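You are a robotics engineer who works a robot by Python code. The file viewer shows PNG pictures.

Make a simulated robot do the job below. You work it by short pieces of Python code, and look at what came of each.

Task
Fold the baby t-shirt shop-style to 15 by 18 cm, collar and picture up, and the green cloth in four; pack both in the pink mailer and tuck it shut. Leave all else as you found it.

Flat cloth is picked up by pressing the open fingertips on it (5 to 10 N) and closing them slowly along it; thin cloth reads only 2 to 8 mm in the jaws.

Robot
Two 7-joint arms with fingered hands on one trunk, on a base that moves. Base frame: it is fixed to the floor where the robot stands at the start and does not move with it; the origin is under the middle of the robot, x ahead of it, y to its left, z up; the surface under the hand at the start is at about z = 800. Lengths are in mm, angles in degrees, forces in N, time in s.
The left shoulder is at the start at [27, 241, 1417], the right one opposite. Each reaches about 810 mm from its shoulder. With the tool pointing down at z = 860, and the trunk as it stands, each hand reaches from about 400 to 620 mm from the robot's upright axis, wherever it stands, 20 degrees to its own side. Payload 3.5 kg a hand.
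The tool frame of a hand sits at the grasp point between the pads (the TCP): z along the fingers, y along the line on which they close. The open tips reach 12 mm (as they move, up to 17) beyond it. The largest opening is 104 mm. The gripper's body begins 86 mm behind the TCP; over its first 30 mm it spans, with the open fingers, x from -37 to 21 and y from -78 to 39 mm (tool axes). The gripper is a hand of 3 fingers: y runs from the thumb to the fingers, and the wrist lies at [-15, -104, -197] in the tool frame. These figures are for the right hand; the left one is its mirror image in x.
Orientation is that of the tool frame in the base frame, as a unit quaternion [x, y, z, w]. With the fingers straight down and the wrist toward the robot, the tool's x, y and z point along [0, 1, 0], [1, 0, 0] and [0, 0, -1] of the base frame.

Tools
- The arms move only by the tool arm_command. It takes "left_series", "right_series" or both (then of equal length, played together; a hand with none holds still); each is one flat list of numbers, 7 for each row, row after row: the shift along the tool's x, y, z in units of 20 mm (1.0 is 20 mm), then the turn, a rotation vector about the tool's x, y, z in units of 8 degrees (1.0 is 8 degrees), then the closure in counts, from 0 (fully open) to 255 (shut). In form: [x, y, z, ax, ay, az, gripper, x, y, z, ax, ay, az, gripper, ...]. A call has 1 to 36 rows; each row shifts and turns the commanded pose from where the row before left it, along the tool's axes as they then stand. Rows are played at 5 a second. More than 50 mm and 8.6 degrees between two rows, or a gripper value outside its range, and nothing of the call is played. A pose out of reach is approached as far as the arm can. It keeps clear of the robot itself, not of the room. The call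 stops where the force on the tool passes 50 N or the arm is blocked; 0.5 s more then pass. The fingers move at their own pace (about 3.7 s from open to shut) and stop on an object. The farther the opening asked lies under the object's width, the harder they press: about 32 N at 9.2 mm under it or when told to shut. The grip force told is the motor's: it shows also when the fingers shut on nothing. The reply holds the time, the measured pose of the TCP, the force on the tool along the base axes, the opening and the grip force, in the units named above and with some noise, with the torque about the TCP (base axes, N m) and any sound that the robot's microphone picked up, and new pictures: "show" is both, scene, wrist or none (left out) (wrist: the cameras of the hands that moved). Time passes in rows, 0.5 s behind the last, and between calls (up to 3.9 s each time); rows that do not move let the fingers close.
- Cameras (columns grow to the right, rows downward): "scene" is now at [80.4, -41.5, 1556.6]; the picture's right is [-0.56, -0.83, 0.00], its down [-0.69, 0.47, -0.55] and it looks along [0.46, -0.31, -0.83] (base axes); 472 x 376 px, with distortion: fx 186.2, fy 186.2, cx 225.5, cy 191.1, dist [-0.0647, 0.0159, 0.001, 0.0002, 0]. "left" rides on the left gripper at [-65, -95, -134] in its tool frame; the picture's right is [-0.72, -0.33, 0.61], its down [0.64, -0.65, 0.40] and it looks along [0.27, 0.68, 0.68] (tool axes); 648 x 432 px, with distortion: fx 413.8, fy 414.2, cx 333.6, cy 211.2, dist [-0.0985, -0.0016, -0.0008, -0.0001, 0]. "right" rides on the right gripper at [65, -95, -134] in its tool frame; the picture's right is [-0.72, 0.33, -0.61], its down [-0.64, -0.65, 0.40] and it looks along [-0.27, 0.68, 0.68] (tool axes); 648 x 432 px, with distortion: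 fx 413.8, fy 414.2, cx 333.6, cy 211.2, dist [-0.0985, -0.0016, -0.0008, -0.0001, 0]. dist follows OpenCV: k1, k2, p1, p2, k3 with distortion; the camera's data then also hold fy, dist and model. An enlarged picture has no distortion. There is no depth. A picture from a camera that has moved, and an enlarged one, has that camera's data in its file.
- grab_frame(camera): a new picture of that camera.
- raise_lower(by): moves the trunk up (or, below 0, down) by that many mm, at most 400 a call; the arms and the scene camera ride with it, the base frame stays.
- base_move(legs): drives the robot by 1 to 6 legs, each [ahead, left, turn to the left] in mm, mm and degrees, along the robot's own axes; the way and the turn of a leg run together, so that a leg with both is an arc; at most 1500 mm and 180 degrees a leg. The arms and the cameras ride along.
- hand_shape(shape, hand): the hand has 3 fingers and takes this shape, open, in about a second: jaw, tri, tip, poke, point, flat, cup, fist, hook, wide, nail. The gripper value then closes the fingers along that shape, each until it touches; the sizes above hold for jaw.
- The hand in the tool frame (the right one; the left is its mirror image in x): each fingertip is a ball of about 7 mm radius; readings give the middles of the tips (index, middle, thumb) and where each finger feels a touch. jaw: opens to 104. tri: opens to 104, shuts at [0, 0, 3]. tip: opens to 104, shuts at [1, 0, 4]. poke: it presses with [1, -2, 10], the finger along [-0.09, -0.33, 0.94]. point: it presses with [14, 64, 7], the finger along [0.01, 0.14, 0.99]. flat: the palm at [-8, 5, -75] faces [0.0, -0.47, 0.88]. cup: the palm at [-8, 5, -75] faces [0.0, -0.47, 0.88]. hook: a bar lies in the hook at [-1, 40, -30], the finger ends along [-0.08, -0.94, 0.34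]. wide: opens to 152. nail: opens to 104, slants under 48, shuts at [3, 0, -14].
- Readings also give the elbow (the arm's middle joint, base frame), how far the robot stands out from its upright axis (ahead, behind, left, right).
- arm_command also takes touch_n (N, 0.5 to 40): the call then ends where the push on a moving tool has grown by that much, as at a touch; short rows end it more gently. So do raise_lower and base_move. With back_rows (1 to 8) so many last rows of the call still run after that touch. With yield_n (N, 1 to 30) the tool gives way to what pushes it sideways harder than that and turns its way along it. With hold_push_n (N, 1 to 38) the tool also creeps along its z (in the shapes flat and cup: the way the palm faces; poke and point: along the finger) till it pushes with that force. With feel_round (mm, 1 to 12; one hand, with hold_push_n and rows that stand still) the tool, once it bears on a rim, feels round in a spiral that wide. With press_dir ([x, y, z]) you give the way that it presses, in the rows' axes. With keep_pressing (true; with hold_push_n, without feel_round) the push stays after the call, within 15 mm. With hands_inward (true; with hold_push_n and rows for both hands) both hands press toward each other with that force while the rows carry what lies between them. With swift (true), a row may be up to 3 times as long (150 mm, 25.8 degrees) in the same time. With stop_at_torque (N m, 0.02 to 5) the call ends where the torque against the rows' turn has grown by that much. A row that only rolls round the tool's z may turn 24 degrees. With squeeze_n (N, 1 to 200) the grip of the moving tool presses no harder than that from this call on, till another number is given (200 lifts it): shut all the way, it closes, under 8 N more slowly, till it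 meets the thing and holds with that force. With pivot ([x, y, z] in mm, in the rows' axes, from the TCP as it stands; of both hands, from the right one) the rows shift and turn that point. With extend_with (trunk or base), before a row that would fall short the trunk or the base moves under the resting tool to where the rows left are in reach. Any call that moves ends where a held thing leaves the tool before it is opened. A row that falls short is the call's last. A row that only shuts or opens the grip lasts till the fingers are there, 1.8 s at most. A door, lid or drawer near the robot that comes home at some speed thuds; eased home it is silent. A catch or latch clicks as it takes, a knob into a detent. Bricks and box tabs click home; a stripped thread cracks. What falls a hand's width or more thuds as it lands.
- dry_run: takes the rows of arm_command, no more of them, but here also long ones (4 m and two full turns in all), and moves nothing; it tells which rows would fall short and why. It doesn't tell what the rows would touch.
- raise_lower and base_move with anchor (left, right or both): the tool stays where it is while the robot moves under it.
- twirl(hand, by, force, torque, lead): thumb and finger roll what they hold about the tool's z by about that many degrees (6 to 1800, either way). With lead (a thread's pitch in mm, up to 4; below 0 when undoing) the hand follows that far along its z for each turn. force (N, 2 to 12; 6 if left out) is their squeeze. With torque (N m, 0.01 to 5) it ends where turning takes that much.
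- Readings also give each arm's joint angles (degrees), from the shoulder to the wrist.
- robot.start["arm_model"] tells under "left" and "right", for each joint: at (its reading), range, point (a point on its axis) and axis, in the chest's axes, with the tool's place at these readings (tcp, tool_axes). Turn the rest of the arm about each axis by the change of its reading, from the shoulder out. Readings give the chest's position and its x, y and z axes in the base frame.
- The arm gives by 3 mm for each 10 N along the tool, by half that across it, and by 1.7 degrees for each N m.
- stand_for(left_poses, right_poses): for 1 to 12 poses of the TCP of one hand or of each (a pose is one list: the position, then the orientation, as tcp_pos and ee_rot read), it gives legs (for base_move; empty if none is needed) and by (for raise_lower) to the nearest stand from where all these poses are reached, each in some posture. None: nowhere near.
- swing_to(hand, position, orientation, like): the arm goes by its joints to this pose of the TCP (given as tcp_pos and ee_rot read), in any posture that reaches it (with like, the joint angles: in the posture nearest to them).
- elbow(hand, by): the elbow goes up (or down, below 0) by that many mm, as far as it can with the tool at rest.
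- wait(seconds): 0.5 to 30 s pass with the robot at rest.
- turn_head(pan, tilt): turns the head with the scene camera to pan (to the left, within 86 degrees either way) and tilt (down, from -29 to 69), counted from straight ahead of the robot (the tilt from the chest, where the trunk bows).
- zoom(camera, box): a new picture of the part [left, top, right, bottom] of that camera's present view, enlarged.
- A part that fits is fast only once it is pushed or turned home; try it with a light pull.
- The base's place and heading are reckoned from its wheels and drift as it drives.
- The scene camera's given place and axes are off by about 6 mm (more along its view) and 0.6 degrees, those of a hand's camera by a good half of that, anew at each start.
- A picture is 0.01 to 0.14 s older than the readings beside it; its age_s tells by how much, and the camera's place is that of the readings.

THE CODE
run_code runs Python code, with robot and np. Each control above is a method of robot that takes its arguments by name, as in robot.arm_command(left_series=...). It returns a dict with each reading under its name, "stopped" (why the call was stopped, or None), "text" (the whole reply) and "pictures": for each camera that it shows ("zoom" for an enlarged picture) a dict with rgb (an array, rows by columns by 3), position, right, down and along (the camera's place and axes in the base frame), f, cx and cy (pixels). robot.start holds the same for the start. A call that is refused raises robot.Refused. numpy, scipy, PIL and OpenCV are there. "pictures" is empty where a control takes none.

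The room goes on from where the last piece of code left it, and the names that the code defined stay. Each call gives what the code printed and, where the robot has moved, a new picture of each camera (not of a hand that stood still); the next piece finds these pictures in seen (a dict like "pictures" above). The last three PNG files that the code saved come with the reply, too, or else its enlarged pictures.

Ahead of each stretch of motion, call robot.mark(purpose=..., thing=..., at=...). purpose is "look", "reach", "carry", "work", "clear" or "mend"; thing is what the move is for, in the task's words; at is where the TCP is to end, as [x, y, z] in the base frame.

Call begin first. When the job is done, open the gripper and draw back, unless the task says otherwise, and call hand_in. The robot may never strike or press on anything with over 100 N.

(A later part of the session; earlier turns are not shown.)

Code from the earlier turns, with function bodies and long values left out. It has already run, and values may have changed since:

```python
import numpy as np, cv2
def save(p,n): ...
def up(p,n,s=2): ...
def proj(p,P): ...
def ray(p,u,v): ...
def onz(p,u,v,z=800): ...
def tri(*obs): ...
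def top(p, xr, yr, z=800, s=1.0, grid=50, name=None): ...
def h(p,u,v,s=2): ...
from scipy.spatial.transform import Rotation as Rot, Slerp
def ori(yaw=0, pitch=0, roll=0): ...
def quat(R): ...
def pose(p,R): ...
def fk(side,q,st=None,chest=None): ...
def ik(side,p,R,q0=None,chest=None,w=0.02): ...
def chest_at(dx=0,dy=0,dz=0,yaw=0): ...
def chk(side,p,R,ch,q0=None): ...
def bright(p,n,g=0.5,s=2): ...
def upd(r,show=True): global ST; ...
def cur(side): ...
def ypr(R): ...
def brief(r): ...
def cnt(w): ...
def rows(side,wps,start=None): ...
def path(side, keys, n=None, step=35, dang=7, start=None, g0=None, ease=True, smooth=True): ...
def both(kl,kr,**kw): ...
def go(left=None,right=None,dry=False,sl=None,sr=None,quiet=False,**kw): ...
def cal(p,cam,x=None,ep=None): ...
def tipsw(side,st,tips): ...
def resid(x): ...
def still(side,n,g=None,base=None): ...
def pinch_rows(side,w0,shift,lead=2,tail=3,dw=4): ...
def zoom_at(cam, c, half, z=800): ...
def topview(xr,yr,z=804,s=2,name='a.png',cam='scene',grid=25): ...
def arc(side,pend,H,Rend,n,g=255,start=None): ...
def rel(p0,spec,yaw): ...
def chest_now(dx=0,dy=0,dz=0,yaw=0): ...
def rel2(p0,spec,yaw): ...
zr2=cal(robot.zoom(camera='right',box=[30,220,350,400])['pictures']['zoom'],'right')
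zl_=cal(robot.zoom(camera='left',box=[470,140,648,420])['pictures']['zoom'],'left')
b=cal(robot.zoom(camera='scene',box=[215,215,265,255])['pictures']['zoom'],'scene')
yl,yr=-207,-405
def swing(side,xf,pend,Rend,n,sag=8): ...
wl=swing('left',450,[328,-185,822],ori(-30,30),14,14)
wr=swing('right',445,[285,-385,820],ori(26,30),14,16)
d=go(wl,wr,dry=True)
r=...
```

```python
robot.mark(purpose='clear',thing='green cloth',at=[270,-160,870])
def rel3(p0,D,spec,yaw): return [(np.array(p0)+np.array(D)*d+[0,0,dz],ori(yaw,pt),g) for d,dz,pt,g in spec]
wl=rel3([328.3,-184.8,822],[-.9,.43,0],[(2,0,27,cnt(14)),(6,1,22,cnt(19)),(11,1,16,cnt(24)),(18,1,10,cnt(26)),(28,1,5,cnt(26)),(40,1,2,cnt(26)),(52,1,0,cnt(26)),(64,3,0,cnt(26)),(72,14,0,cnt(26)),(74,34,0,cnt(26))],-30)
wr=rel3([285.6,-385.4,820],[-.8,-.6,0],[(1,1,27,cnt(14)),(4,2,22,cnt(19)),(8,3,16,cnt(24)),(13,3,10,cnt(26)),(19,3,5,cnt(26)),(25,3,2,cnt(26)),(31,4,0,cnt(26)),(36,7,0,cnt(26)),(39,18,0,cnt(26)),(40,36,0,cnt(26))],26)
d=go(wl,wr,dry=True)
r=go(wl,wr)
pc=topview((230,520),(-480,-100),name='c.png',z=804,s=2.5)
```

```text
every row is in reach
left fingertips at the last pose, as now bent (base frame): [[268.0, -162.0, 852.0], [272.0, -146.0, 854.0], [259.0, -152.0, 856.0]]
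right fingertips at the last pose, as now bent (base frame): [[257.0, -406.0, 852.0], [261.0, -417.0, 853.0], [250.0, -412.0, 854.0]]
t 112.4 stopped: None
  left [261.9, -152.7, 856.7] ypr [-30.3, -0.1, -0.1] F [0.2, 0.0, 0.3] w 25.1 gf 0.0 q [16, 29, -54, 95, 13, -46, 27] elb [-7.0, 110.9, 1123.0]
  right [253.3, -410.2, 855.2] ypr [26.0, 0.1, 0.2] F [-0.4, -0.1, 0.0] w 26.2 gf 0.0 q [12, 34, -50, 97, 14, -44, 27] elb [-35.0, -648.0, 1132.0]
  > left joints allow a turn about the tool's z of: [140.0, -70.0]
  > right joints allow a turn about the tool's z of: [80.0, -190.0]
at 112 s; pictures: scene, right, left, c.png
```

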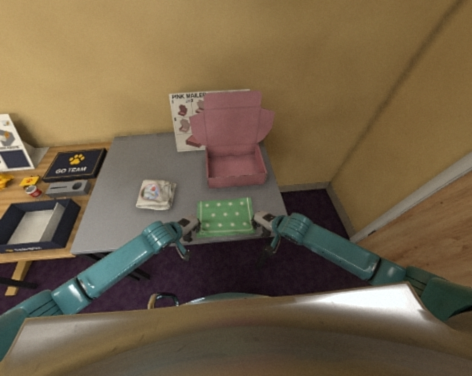

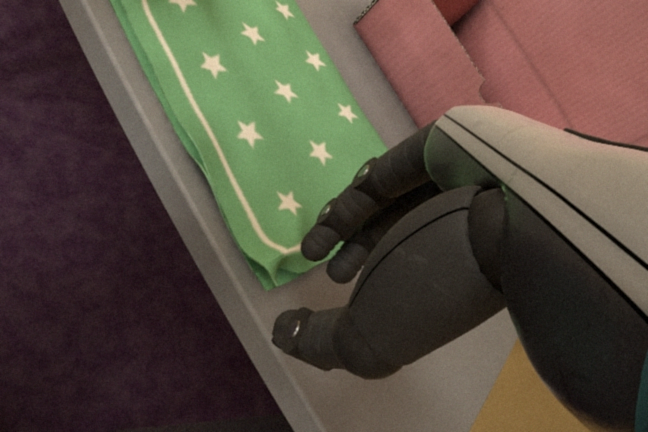

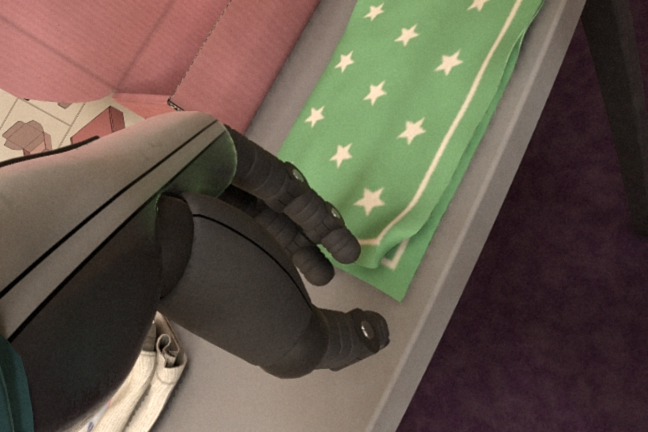

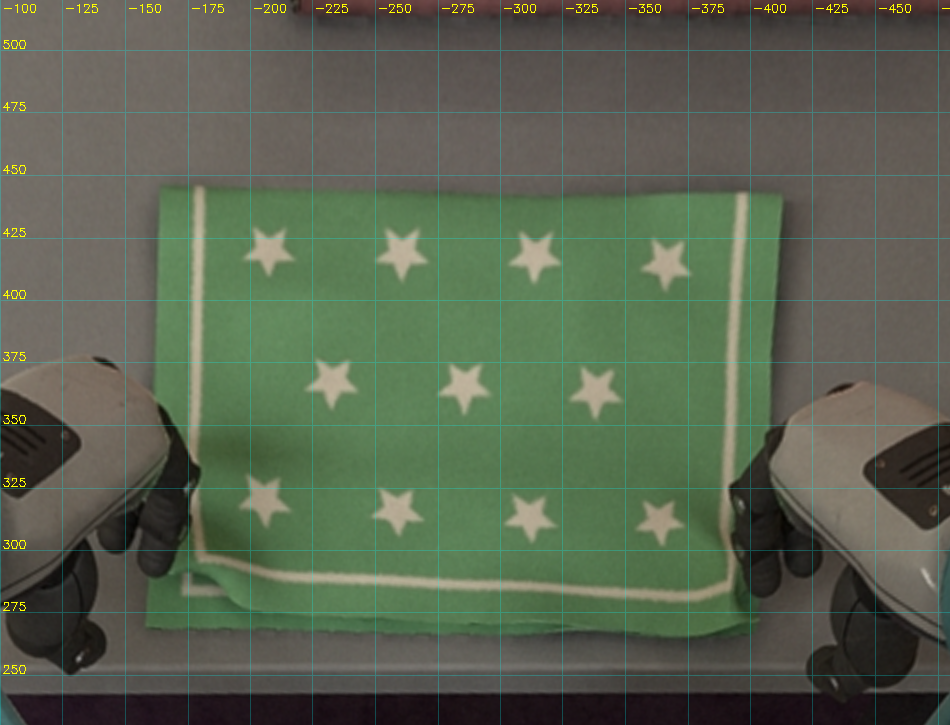

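```python
robot.mark(purpose='reach',thing='green cloth, left edge',at=[421,-185,875])
wl,wr=both([([276,-128,878],ori(-90,0),cnt(30))],[([215,-280,880],ori(55,0),cnt(30)),([150,-135,878],ori(90,0),cnt(30))],step=36,dang=8)
d=go(wl,wr,dry=True)
if 'every row is in reach' in d['text']:
    r=go(wl,wr)
    r=upd(robot.base_move(legs=[[147,-50,0]]),False); print(r['robot x, y, heading'],r['stopped'])
    r=upd(robot.raise_lower(by=-120,anchor='both')); print(r['chest position'])
```

```text
every row is in reach
left fingertips at the last pose, as now bent (base frame): [[270.0, -148.0, 874.0], [287.0, -148.0, 874.0], [276.0, -107.0, 875.0]]
right fingertips at the last pose, as now bent (base frame): [[144.0, -115.0, 875.0], [161.0, -115.0, 875.0], [150.0, -156.0, 876.0]]
t 115.3 stopped: None
  left [276.3, -127.9, 877.6] ypr [-89.8, 0.2, -0.1] F [0.0, -0.2, 0.0] w 29.5 gf 0.0 q [44, 35, -75, 75, 92, -47, -68] elb [92.0, 132.0, 1195.0]
  right [150.0, -134.9, 879.8] ypr [90.1, 0.2, -0.0] F [-0.3, -0.2, 0.2] w 31.0 gf 0.2 q [36, 6, -82, 81, 48, -47, -22] elb [76.0, -498.0, 1138.0]
  > left joints allow a turn about the tool's z of: [120.0, -80.0]
  > right joints allow a turn about the tool's z of: [60.0, -60.0]
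[23.6, -304.3, -0.4] None
t 119.4 stopped: None
  left [424.9, -178.8, 878.5] ypr [-89.7, 0.2, -0.1] F [0.5, -0.3, -0.1] w 29.5 gf 0.1 q [55, 47, -73, 102, 87, -54, -46] elb [256.0, 132.0, 1124.0]
  right [298.7, -186.5, 880.8] ypr [90.2, 0.2, -0.1] F [-0.5, 0.1, 0.1] w 31.0 gf 0.1 q [44, 8, -77, 105, 45, -67, -6] elb [267.0, -564.0, 1034.0]
[53.7, -306.7, 1266.2]
at 119 s; pictures: scene, right, left
```

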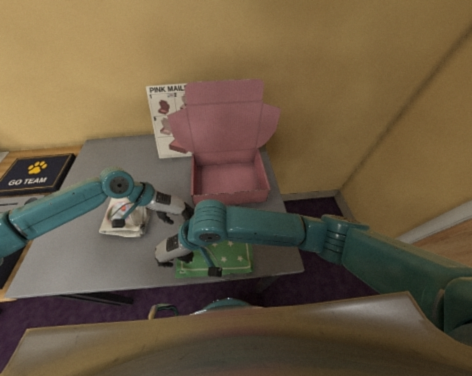

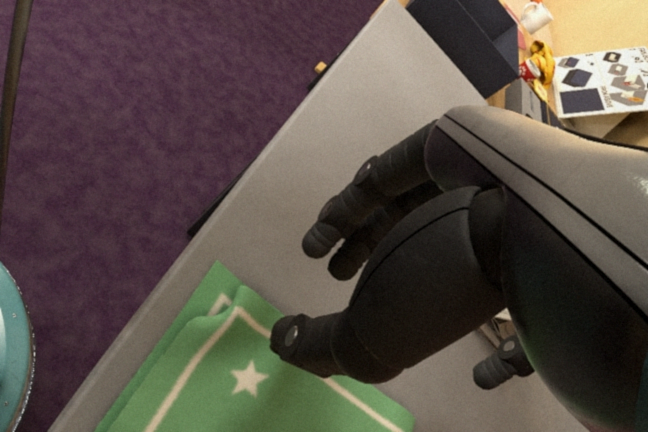

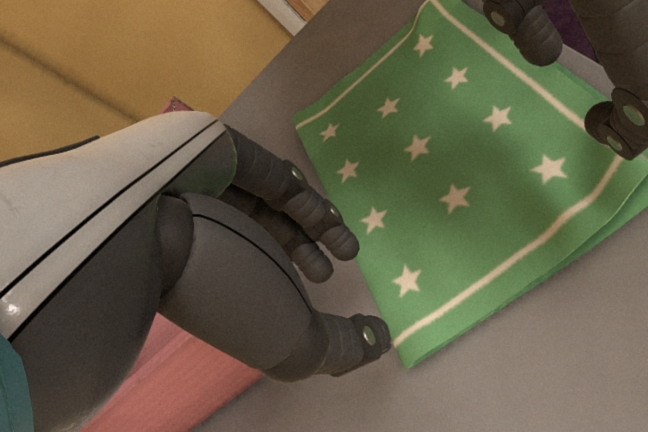

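```python
Lc,Rc=cal(seen['left'],'left'),cal(seen['right'],'right')
_=top(Lc,(240,480),(-440,-130),z=802,s=3,grid=25,name='a.png')
_=top(Rc,(240,480),(-280,-130),z=802,s=3.5,grid=25,name='b.png')
print('star',tri((Lc,549,169),(Rc,249,379)),'far corner',onz(Lc,408,368,803),'near corner',onz(Rc,219,261,801),'top corner',onz(Rc,241,285,812))
a=robot.zoom(camera='right',box=[160,240,330,400])['pictures']['zoom']; up(a,'c.png',1.3)
```

```text
star (array([ 320.3, -206.8,  806.2]), array([0.4, 0.4])) far corner [ 445.42434628 -164.25414659  803.        ] near corner [ 272.96637729 -158.14106684  801.        ] top corner [ 289.01993656 -168.08849035  812.        ]
at 119 s; pictures: a.png, b.png, c.png
```

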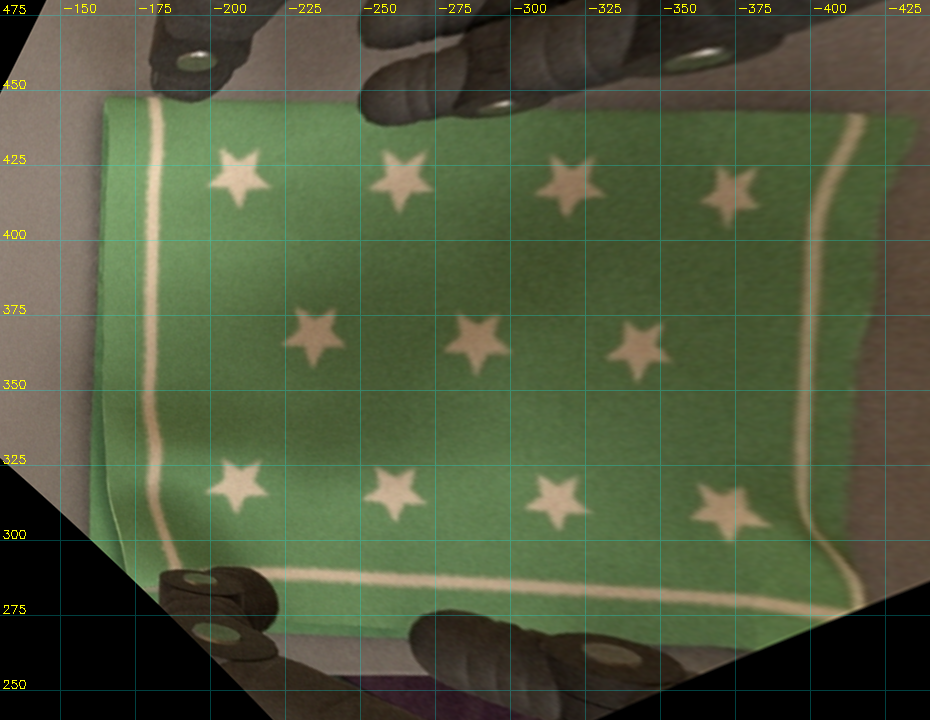

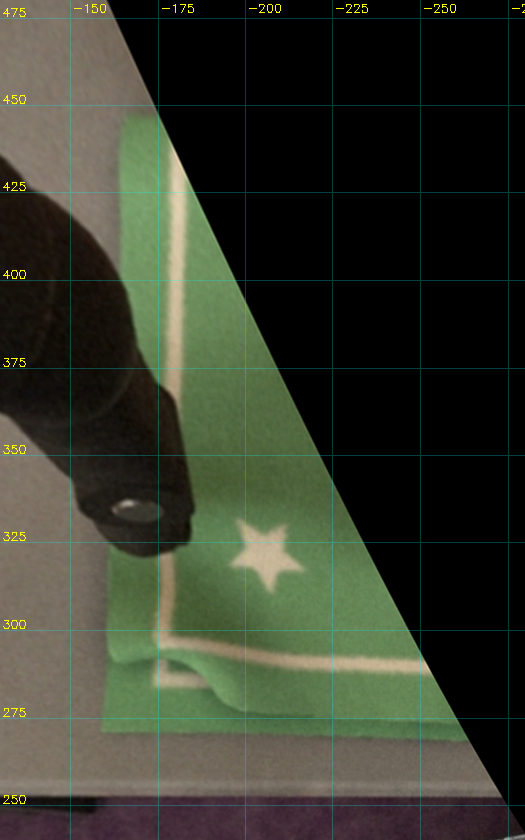

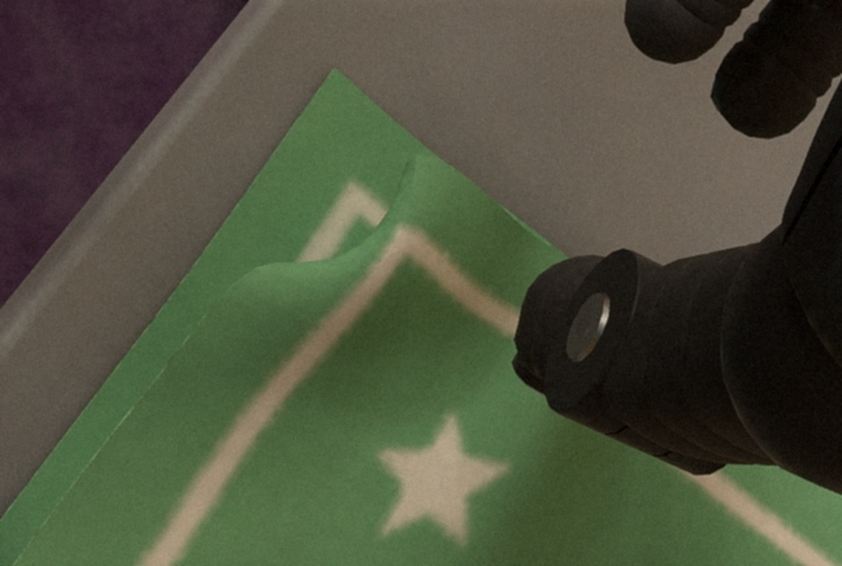

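```python
wl,wr=both([([423,-187,816],ori(-92,0),cnt(27))],[([305,-186,816],ori(88,0),cnt(27))],step=18)
r=go(wl,wr,quiet=True)
robot.mark(purpose='work',thing='green cloth, pinch left edge',at=[423,-200,811])
r=go(pinch_rows('left',27,13,lead=7,tail=4),pinch_rows('right',27,-14,lead=7,tail=4),hold_push_n=7,squeeze_n=20)
print(r['left_fingertips'],r['right_fingertips'])
a=robot.zoom(camera='right',box=[180,190,430,420])['pictures']['zoom']; save(a,'a.png')
a=robot.zoom(camera='left',box=[230,190,480,420])['pictures']['zoom']; save(a,'b.png')
_=topview((230,520),(-480,-100),name='c.png',z=804,s=2.5)
```

```text
t 124.8 stopped: None
  left [422.4, -200.6, 812.6] ypr [-91.9, -0.0, 0.0] F [-0.1, 1.6, 7.8] w 8.8 gf 20.4 q [50, 39, -75, 91, 85, -50, -54] elb [260.0, 100.0, 1091.0]
  right [302.4, -197.3, 810.8] ypr [88.2, 0.5, 0.0] F [-1.0, 1.3, 7.1] w 6.3 gf 19.8 q [39, 10, -79, 96, 42, -56, -12] elb [243.0, -574.0, 1017.0]
  > left joints allow a turn about the tool's z of: [150.0, -70.0]
  > right joints allow a turn about the tool's z of: [60.0, -90.0]
[[-7.5, 9.0, 3.8], [10.3, 9.0, 2.6], [-2.2, -4.3, 1.1]] [[4.9, 7.2, 1.5], [-10.7, 4.5, 0.0], [0.5, -0.8, 0.0]]
at 125 s; pictures: scene, right, left, a.png, b.png, c.png
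```

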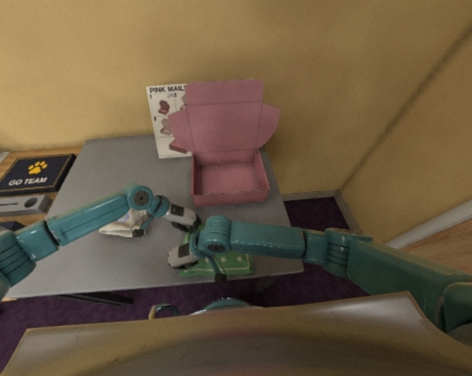

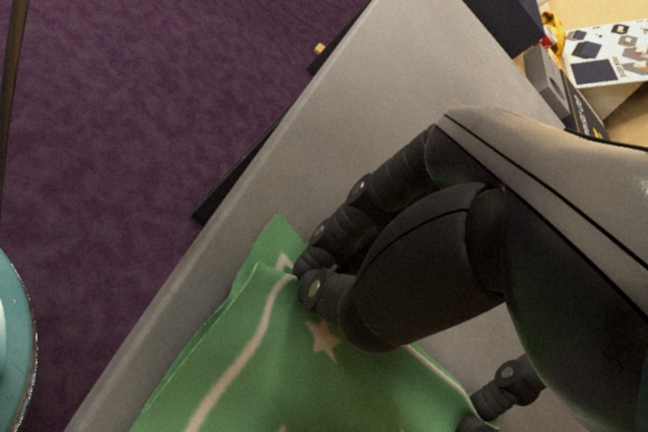

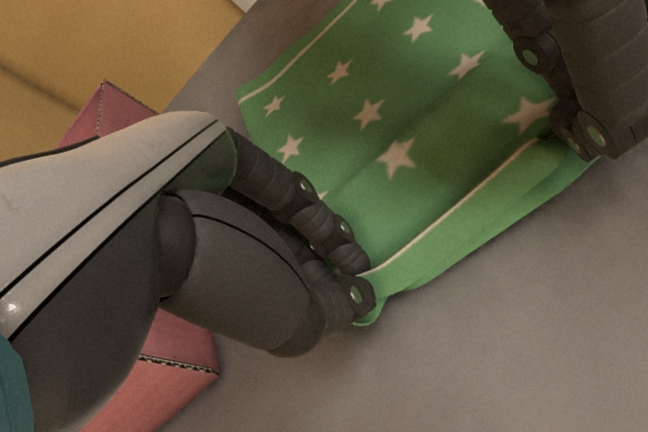

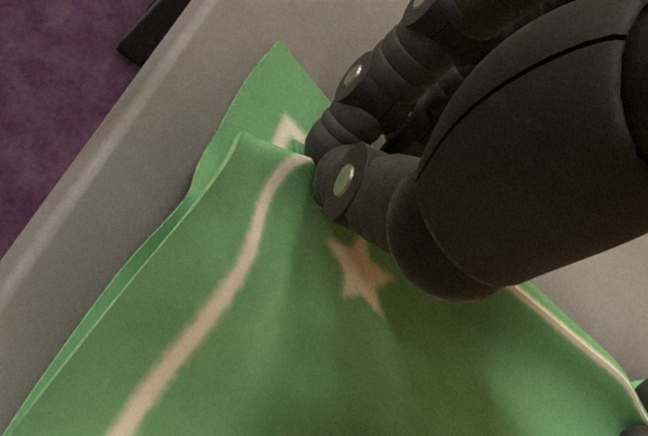

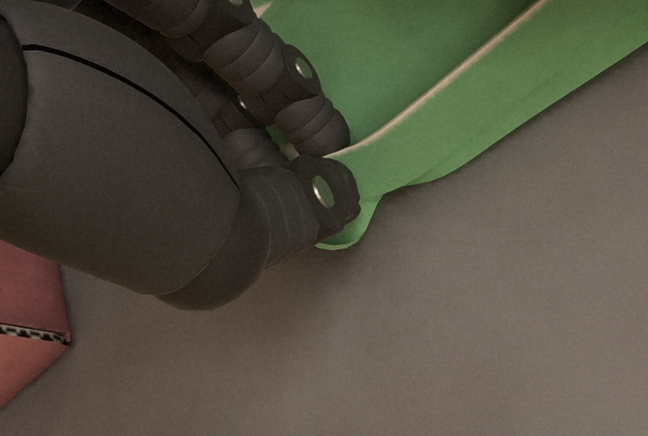

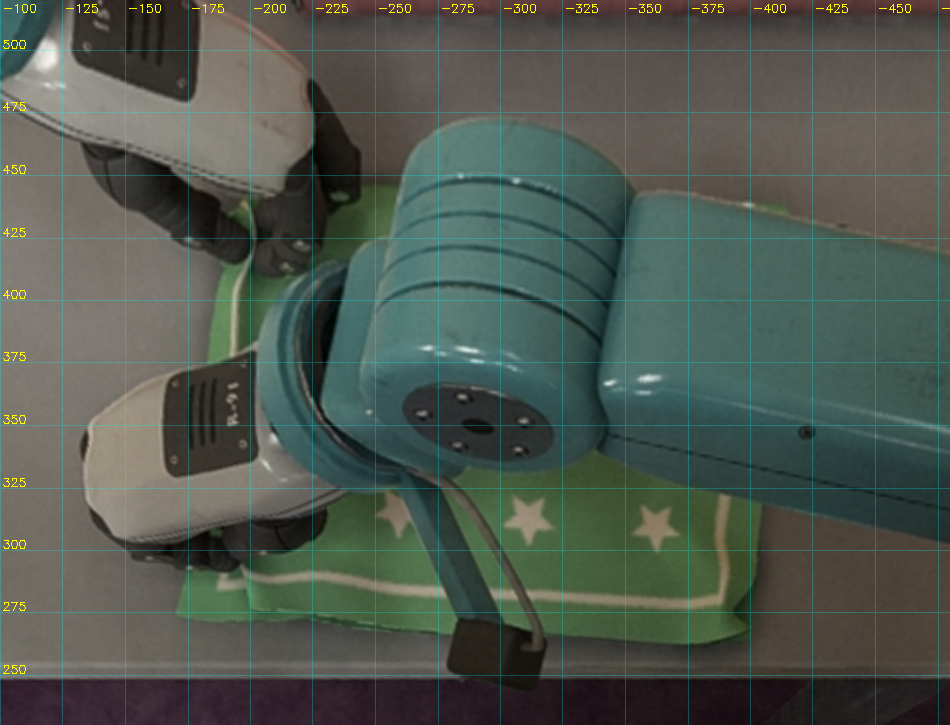

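```python
AL=arc('left',[417,-382,822],70,ori(-92,-18),14); AR=arc('right',[297,-373,822],68,ori(88,24),14)
d=go(AL,AR,dry=True)
if 'every row is in reach' in d['text']:
    robot.mark(purpose='work',thing='green cloth, second fold',at=[417,-382,822])
    r=go(AL[:4],AR[:4])
```

```text
every row is in reach
left fingertips at the last pose, as now bent (base frame): [[409.0, -389.0, 813.0], [426.0, -390.0, 814.0], [414.0, -377.0, 819.0]]
right fingertips at the last pose, as now bent (base frame): [[292.0, -368.0, 821.0], [308.0, -372.0, 820.0], [297.0, -376.0, 820.0]]
t 126.2 stopped: stopped in row 4 (right hand): the held thing left the tool; the commanded pose is now the measured one
  left [421.0, -222.1, 850.0] ypr [-91.8, -3.4, 0.2] F [0.1, -0.1, -0.4] w 3.8 gf 20.2 q [54, 37, -76, 98, 78, -56, -41] elb [276.0, 93.0, 1103.0]
  right [302.8, -220.2, 846.7] ypr [88.2, 4.4, 0.1] F [-0.3, -0.2, 0.1] w 0.0 gf 3.1 q [39, 17, -77, 106, 45, -57, -11] elb [243.0, -610.0, 1023.0]
  > left joints allow a turn about the tool's z of: [150.0, -70.0]
  > right joints allow a turn about the tool's z of: [50.0, -90.0]
  > stopped in row 4 (right hand): the held thing left the tool; the commanded pose is now the measured one
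at 126 s; pictures: scene, right, left
```

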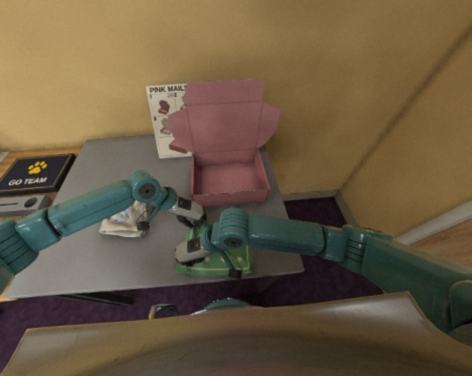

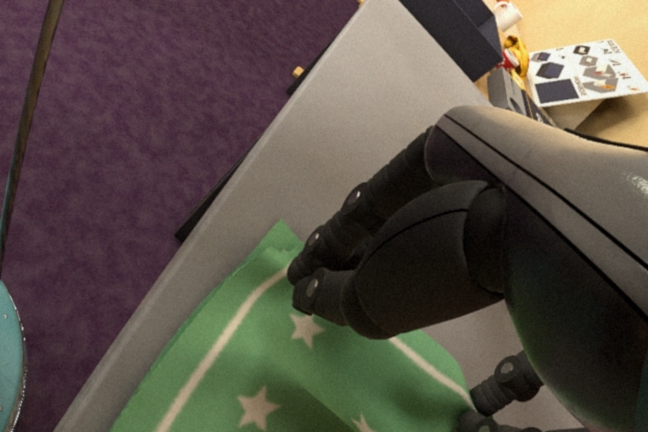

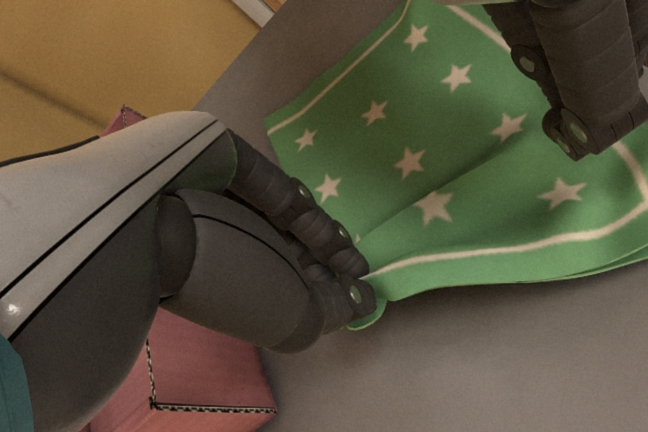

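```python
Lc,Rc=cal(seen['left'],'left'),cal(seen['right'],'right')
print('star r1L',tri((Lc,563,193),(Rc,306,329)),'r1b',tri((Lc,510,127),(Rc,258,408)))
_=top(Lc,(240,480),(-440,-130),z=806,s=3,grid=25,name='a.png')
_=top(Rc,(240,480),(-280,-130),z=806,s=3.5,grid=25,name='b.png')
a=robot.zoom(camera='left',box=[420,170,648,330])['pictures']['zoom']; up(a,'c.png',1.5)
# white line as a curve seen from both cameras
Lline=np.array([(372,277),(400,265),(450,254),(500,247),(550,240),(600,232),(630,217),(646,203)],float)
Ls=np.array([np.interp(np.linspace(0,7,200),range(8),Lline[:,k]) for k in(0,1)]).T
for uv in [(395,341),(415,358),(440,378),(465,396)]:
    best=min([(tri((Rc,*uv),(Lc,*q))[1].sum(),i) for i,q in enumerate(Ls)]); print(uv,tri((Rc,*uv),(Lc,*Ls[best[1]])))
print('line corner',tri((Lc,646,203),(Rc,292,266)),'lower corner',onz(Rc,280,220,801))
```

```text
star r1L (array([ 326.9, -212.6,  806.4]), array([1.3, 1.3])) r1b (array([ 318.6, -259.2,  804.7]), array([1.1, 1.1]))
(395, 341) (array([ 367.3, -204.5,  830.7]), array([0., 0.]))
(415, 358) (array([ 378.4, -209.9,  835.8]), array([0.2, 0.2]))
(440, 378) (array([ 392.2, -215.3,  841.3]), array([0.1, 0.1]))
(465, 396) (array([ 407.1, -219.1,  846. ]), array([0., 0.]))
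line corner (array([ 306.9, -185.3,  806.3]), array([0.3, 0.3])) lower corner [ 290.72307047 -158.85402982  801.        ]
at 126 s; pictures: a.png, b.png, c.png
```

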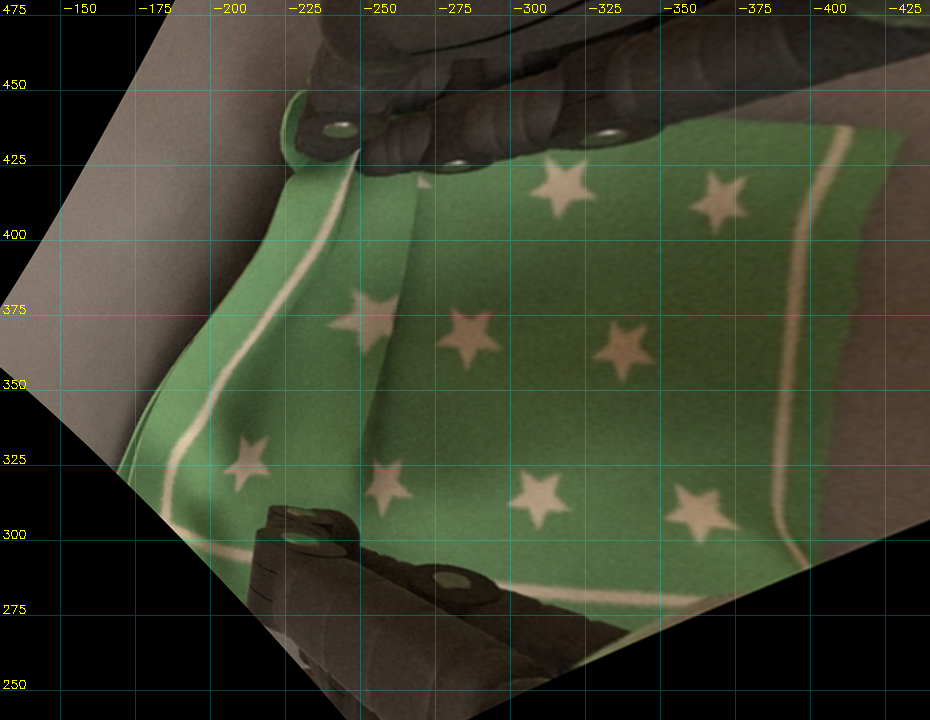

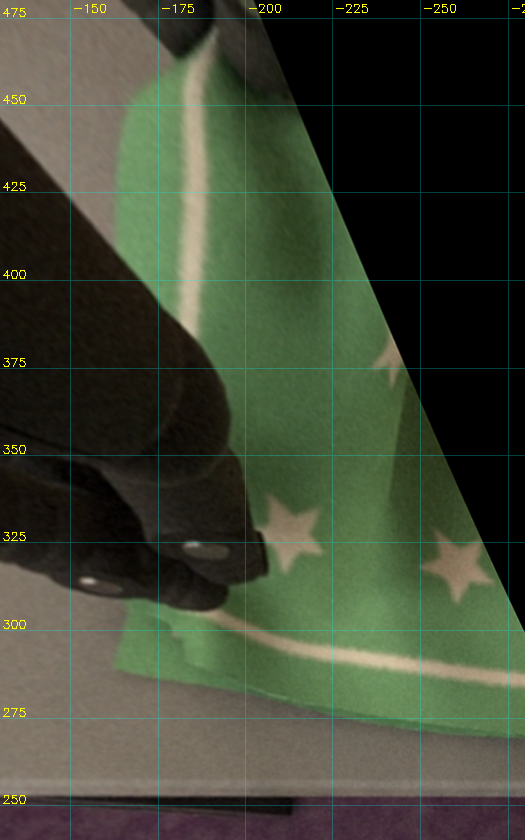

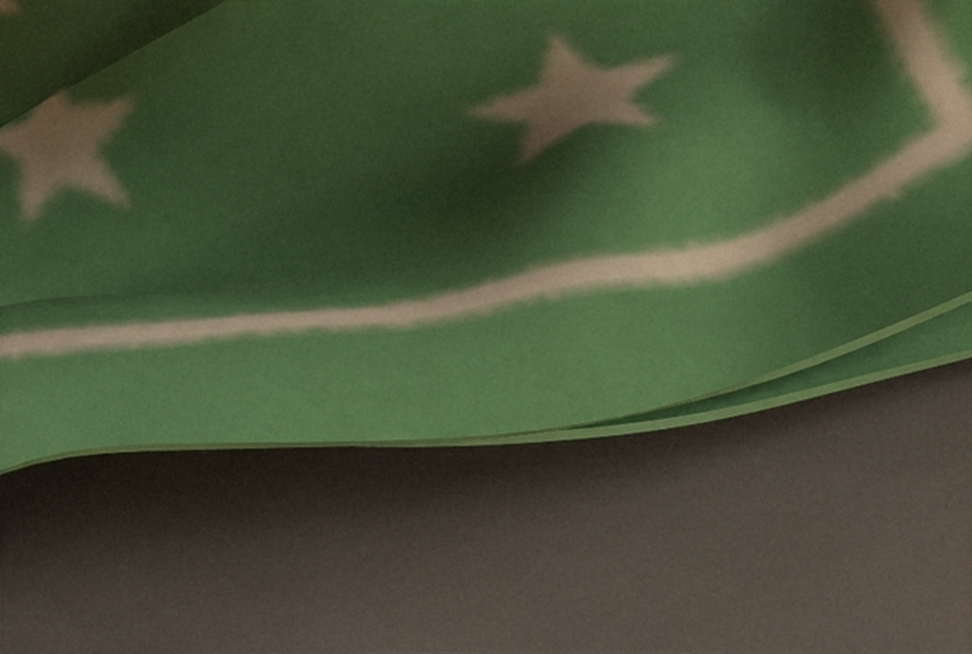

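```python
robot.mark(purpose='mend',thing='green cloth, pinch again',at=[317,-184,812])
w=path('right',[([312,-195,846],ori(82,0),cnt(24)),([316,-185,838],ori(79,0),cnt(38)),([317,-184,815],ori(78,-1),cnt(38))],n=8,g0=cnt(14))
w=[(p,R,cnt(38)) for p,R,g in w]
r=go(right=w)
a=robot.zoom(camera='right',box=[180,160,430,400])['pictures']['zoom']; save(a,'a.png')
r=go(right=pinch_rows('right',38,-16,lead=5,tail=4),hold_push_n=5,squeeze_n=22)
print(r['right_fingertips'])
a=robot.zoom(camera='right',box=[180,190,430,420])['pictures']['zoom']; save(a,'b.png')
a=robot.zoom(camera='left',box=[400,100,648,330])['pictures']['zoom']; save(a,'c.png')
```

```text
t 128.5 stopped: None
  left [421.0, -222.3, 850.0] ypr [-91.9, -3.4, 0.2] F [0.1, 0.0, -0.4] w 3.8 gf 19.7 q [54, 37, -76, 98, 78, -56, -41] elb [276.0, 93.0, 1103.0]
  right [316.7, -183.8, 814.4] ypr [78.1, -0.9, 0.0] F [-0.4, -0.3, 0.2] w 37.9 gf 0.0 q [37, 7, -77, 95, 33, -60, 0] elb [236.0, -556.0, 1011.0]
  > right joints allow a turn about the tool's z of: [50.0, -50.0]
t 132.2 stopped: None
  left [420.8, -222.3, 850.1] ypr [-91.9, -3.4, 0.2] F [-0.3, 0.0, -0.2] w 3.8 gf 20.0 q [54, 37, -76, 98, 78, -56, -41] elb [276.0, 93.0, 1103.0]
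  right [313.9, -198.4, 811.9] ypr [78.1, -0.7, 0.0] F [0.2, 0.6, 6.4] w 8.5 gf 22.1 q [36, 10, -77, 98, 33, -59, -1] elb [232.0, -571.0, 1009.0]
  > right joints allow a turn about the tool's z of: [50.0, -50.0]
[[6.2, 12.1, 4.4], [-10.7, 8.9, 3.4], [1.3, -2.3, 0.3]]
at 132 s; pictures: scene, right, a.png, b.png, c.png
```

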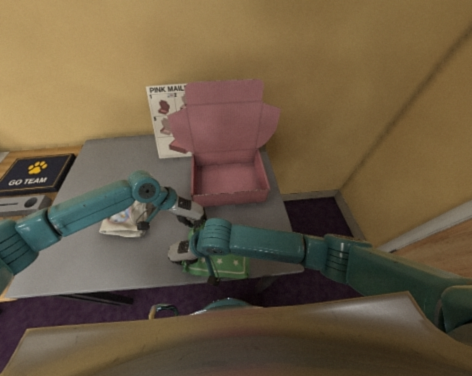

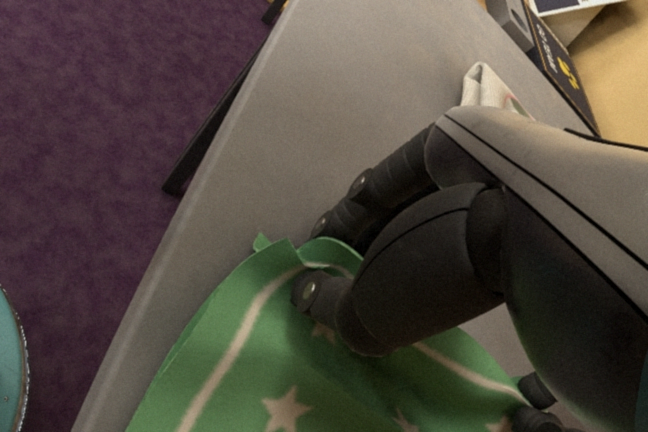

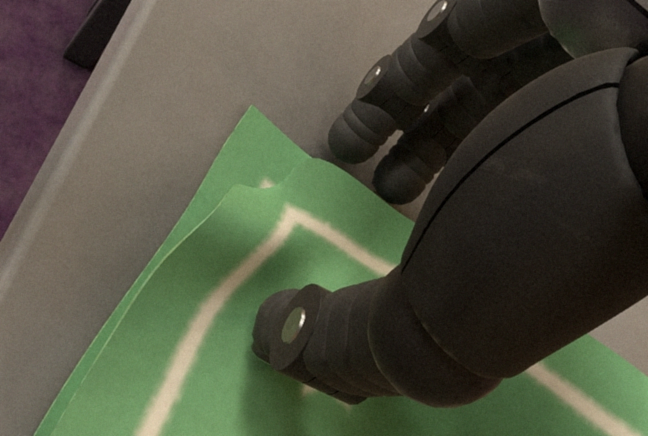

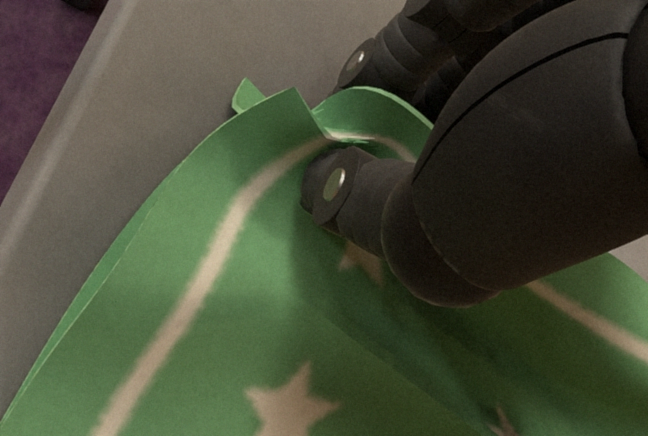

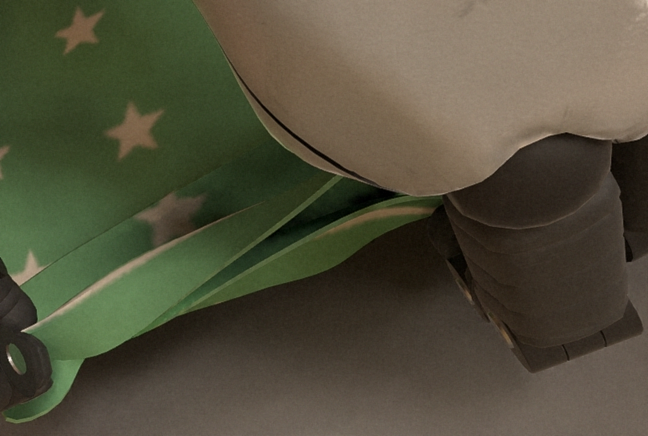

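```python
robot.mark(purpose='work',thing='green cloth, second fold',at=[417,-382,822])
wl,wr=both([([420,-232,858],ori(-92,-4),255)],[([310,-207,835],ori(82,2),255),([303,-228,858],ori(86,5),255)],n=4)
r=go(wl,wr); print(r['right_fingertips'])
```

```text
t 133.5 stopped: None
  left [420.6, -231.4, 858.2] ypr [-91.9, -3.9, 0.2] F [-0.4, -0.3, 0.2] w 3.8 gf 20.2 q [55, 36, -76, 99, 77, -57, -38] elb [282.0, 87.0, 1104.0]
  right [302.5, -228.8, 856.3] ypr [85.9, 4.8, 0.1] F [0.1, 0.4, -0.7] w 5.0 gf 21.8 q [38, 19, -76, 110, 43, -58, -8] elb [239.0, -620.0, 1023.0]
  > left joints allow a turn about the tool's z of: [150.0, -70.0]
  > right joints allow a turn about the tool's z of: [40.0, -90.0]
[[4.3, 10.9, 3.3], [-10.5, 8.2, 3.3], [1.3, -2.3, 0.3]]
at 133 s; pictures: scene, right, left
```

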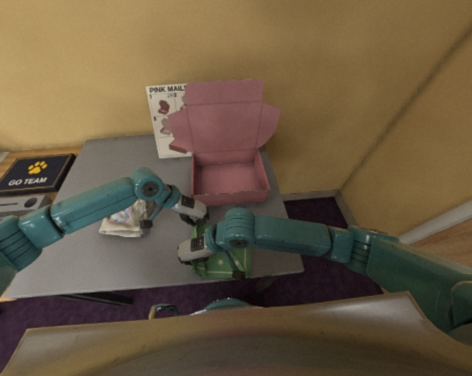

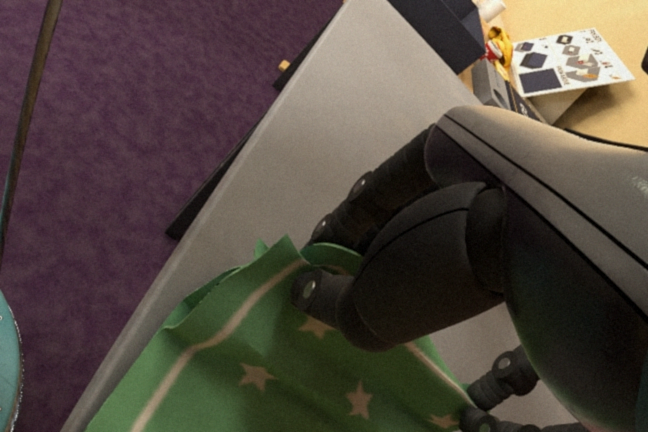

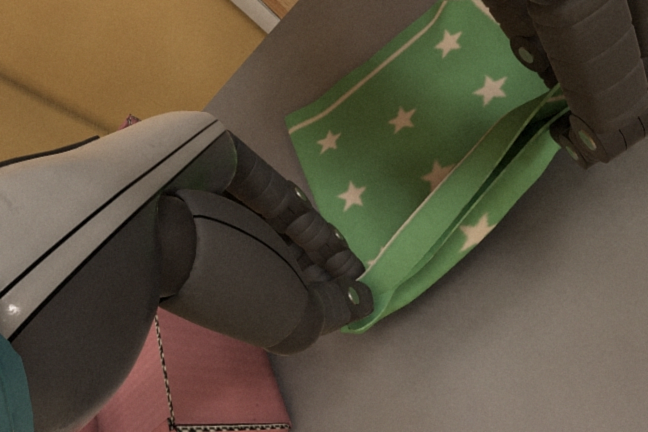

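```python
wl,wr=both([([419,-262,875],ori(-92,-8),255),([418,-305,878],ori(-92,-12),255),([417,-352,856],ori(-92,-16),255),([416,-381,822],ori(-92,-18),255)],
           [([301,-256,873],ori(87,10),255),([300,-297,876],ori(88,15),255),([299,-341,855],ori(88,21),255),([298,-369,822],ori(88,24),255)],step=20)
d=go(wl,wr,dry=True)
if 'every row is in reach' in d['text']:
    r=go(wl,wr)
    _=topview((230,520),(-480,-200),name='c.png',z=806,s=3)
    _=top(cal(seen['left'],'left'),(240,480),(-440,-240),z=804,s=3,grid=25,name='a.png')
```

```text
every row is in reach
left fingertips at the last pose, as now bent (base frame): [[412.0, -388.0, 815.0], [425.0, -388.0, 817.0], [415.0, -375.0, 822.0]]
right fingertips at the last pose, as now bent (base frame): [[294.0, -358.0, 823.0], [310.0, -361.0, 822.0], [297.0, -372.0, 821.0]]
t 136.2 stopped: None
  left [415.4, -381.4, 821.8] ypr [-91.9, -17.9, 0.2] F [-1.1, -1.0, 0.7] w 3.6 gf 20.1 q [59, 1, -84, 72, 62, -65, -22] elb [323.0, -90.0, 1091.0]
  right [298.3, -369.2, 822.2] ypr [87.9, 24.0, -0.0] F [-0.3, -0.2, 0.2] w 5.0 gf 21.8 q [28, 49, -72, 109, 101, -27, -73] elb [164.0, -760.0, 1069.0]
  > left joints allow a turn about the tool's z of: [40.0, -80.0]
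  > right joints allow a turn about the tool's z of: [10.0, -100.0]
at 136 s; pictures: scene, right, left, c.png, a.png
```

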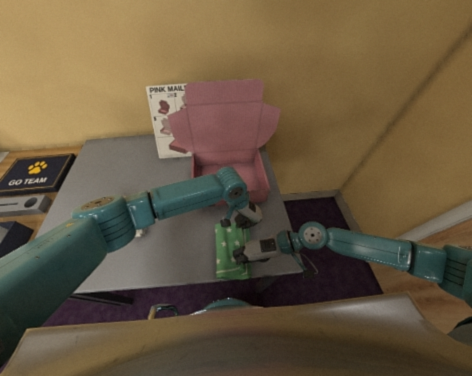

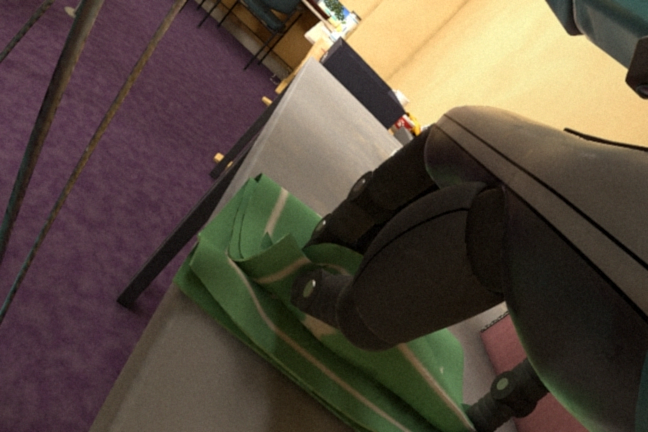

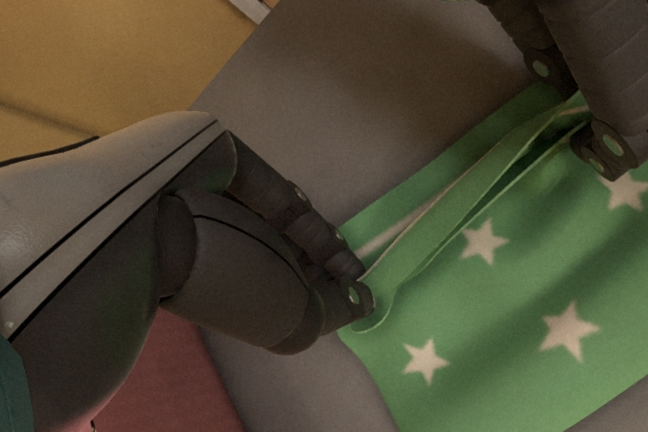

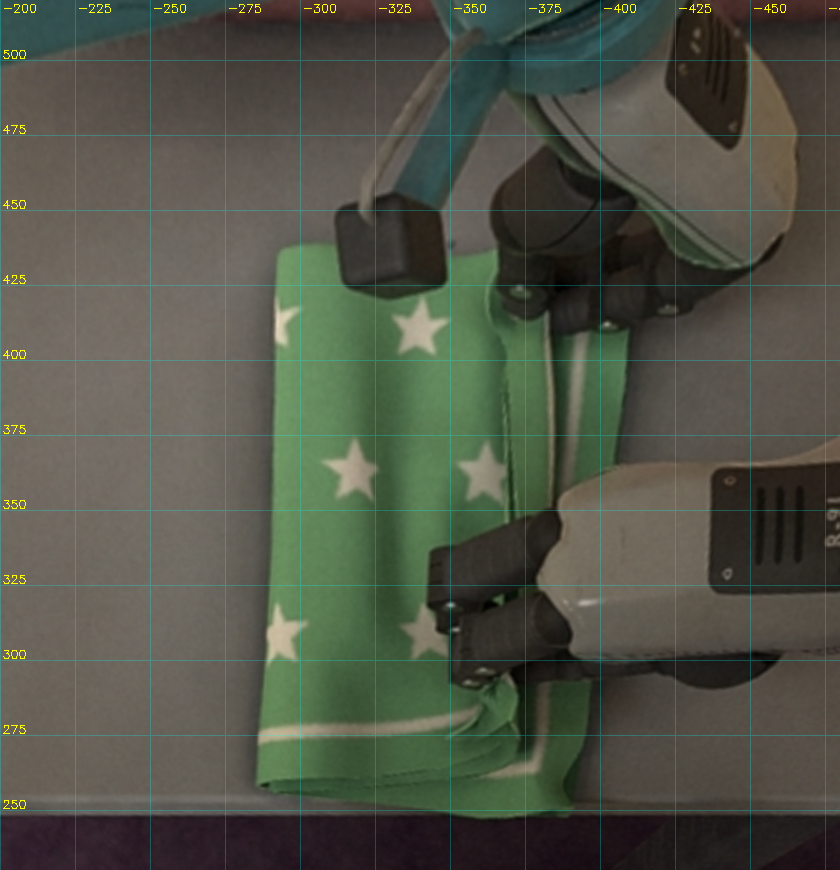

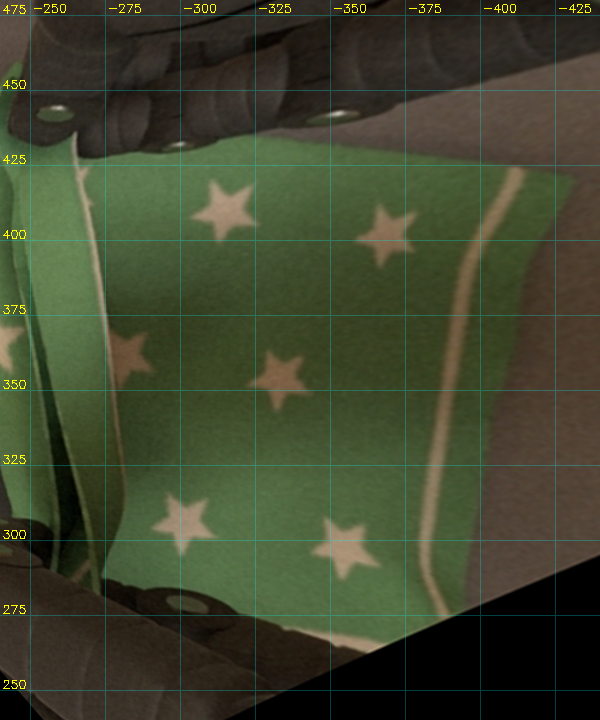

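```python
a=cal(robot.zoom(camera='right',box=[160,160,350,330])['pictures']['zoom'],'right'); up(a,'a.png',1.8)
_=top(cal(seen['left'],'left'),(240,480),(-440,-240),z=808,s=3,grid=25,name='b.png')
b=cal(robot.zoom(camera='scene',box=[200,218,270,285])['pictures']['zoom'],'scene'); up(b,'c.png',2)
```

```text
at 136 s; pictures: a.png, b.png, c.png
```

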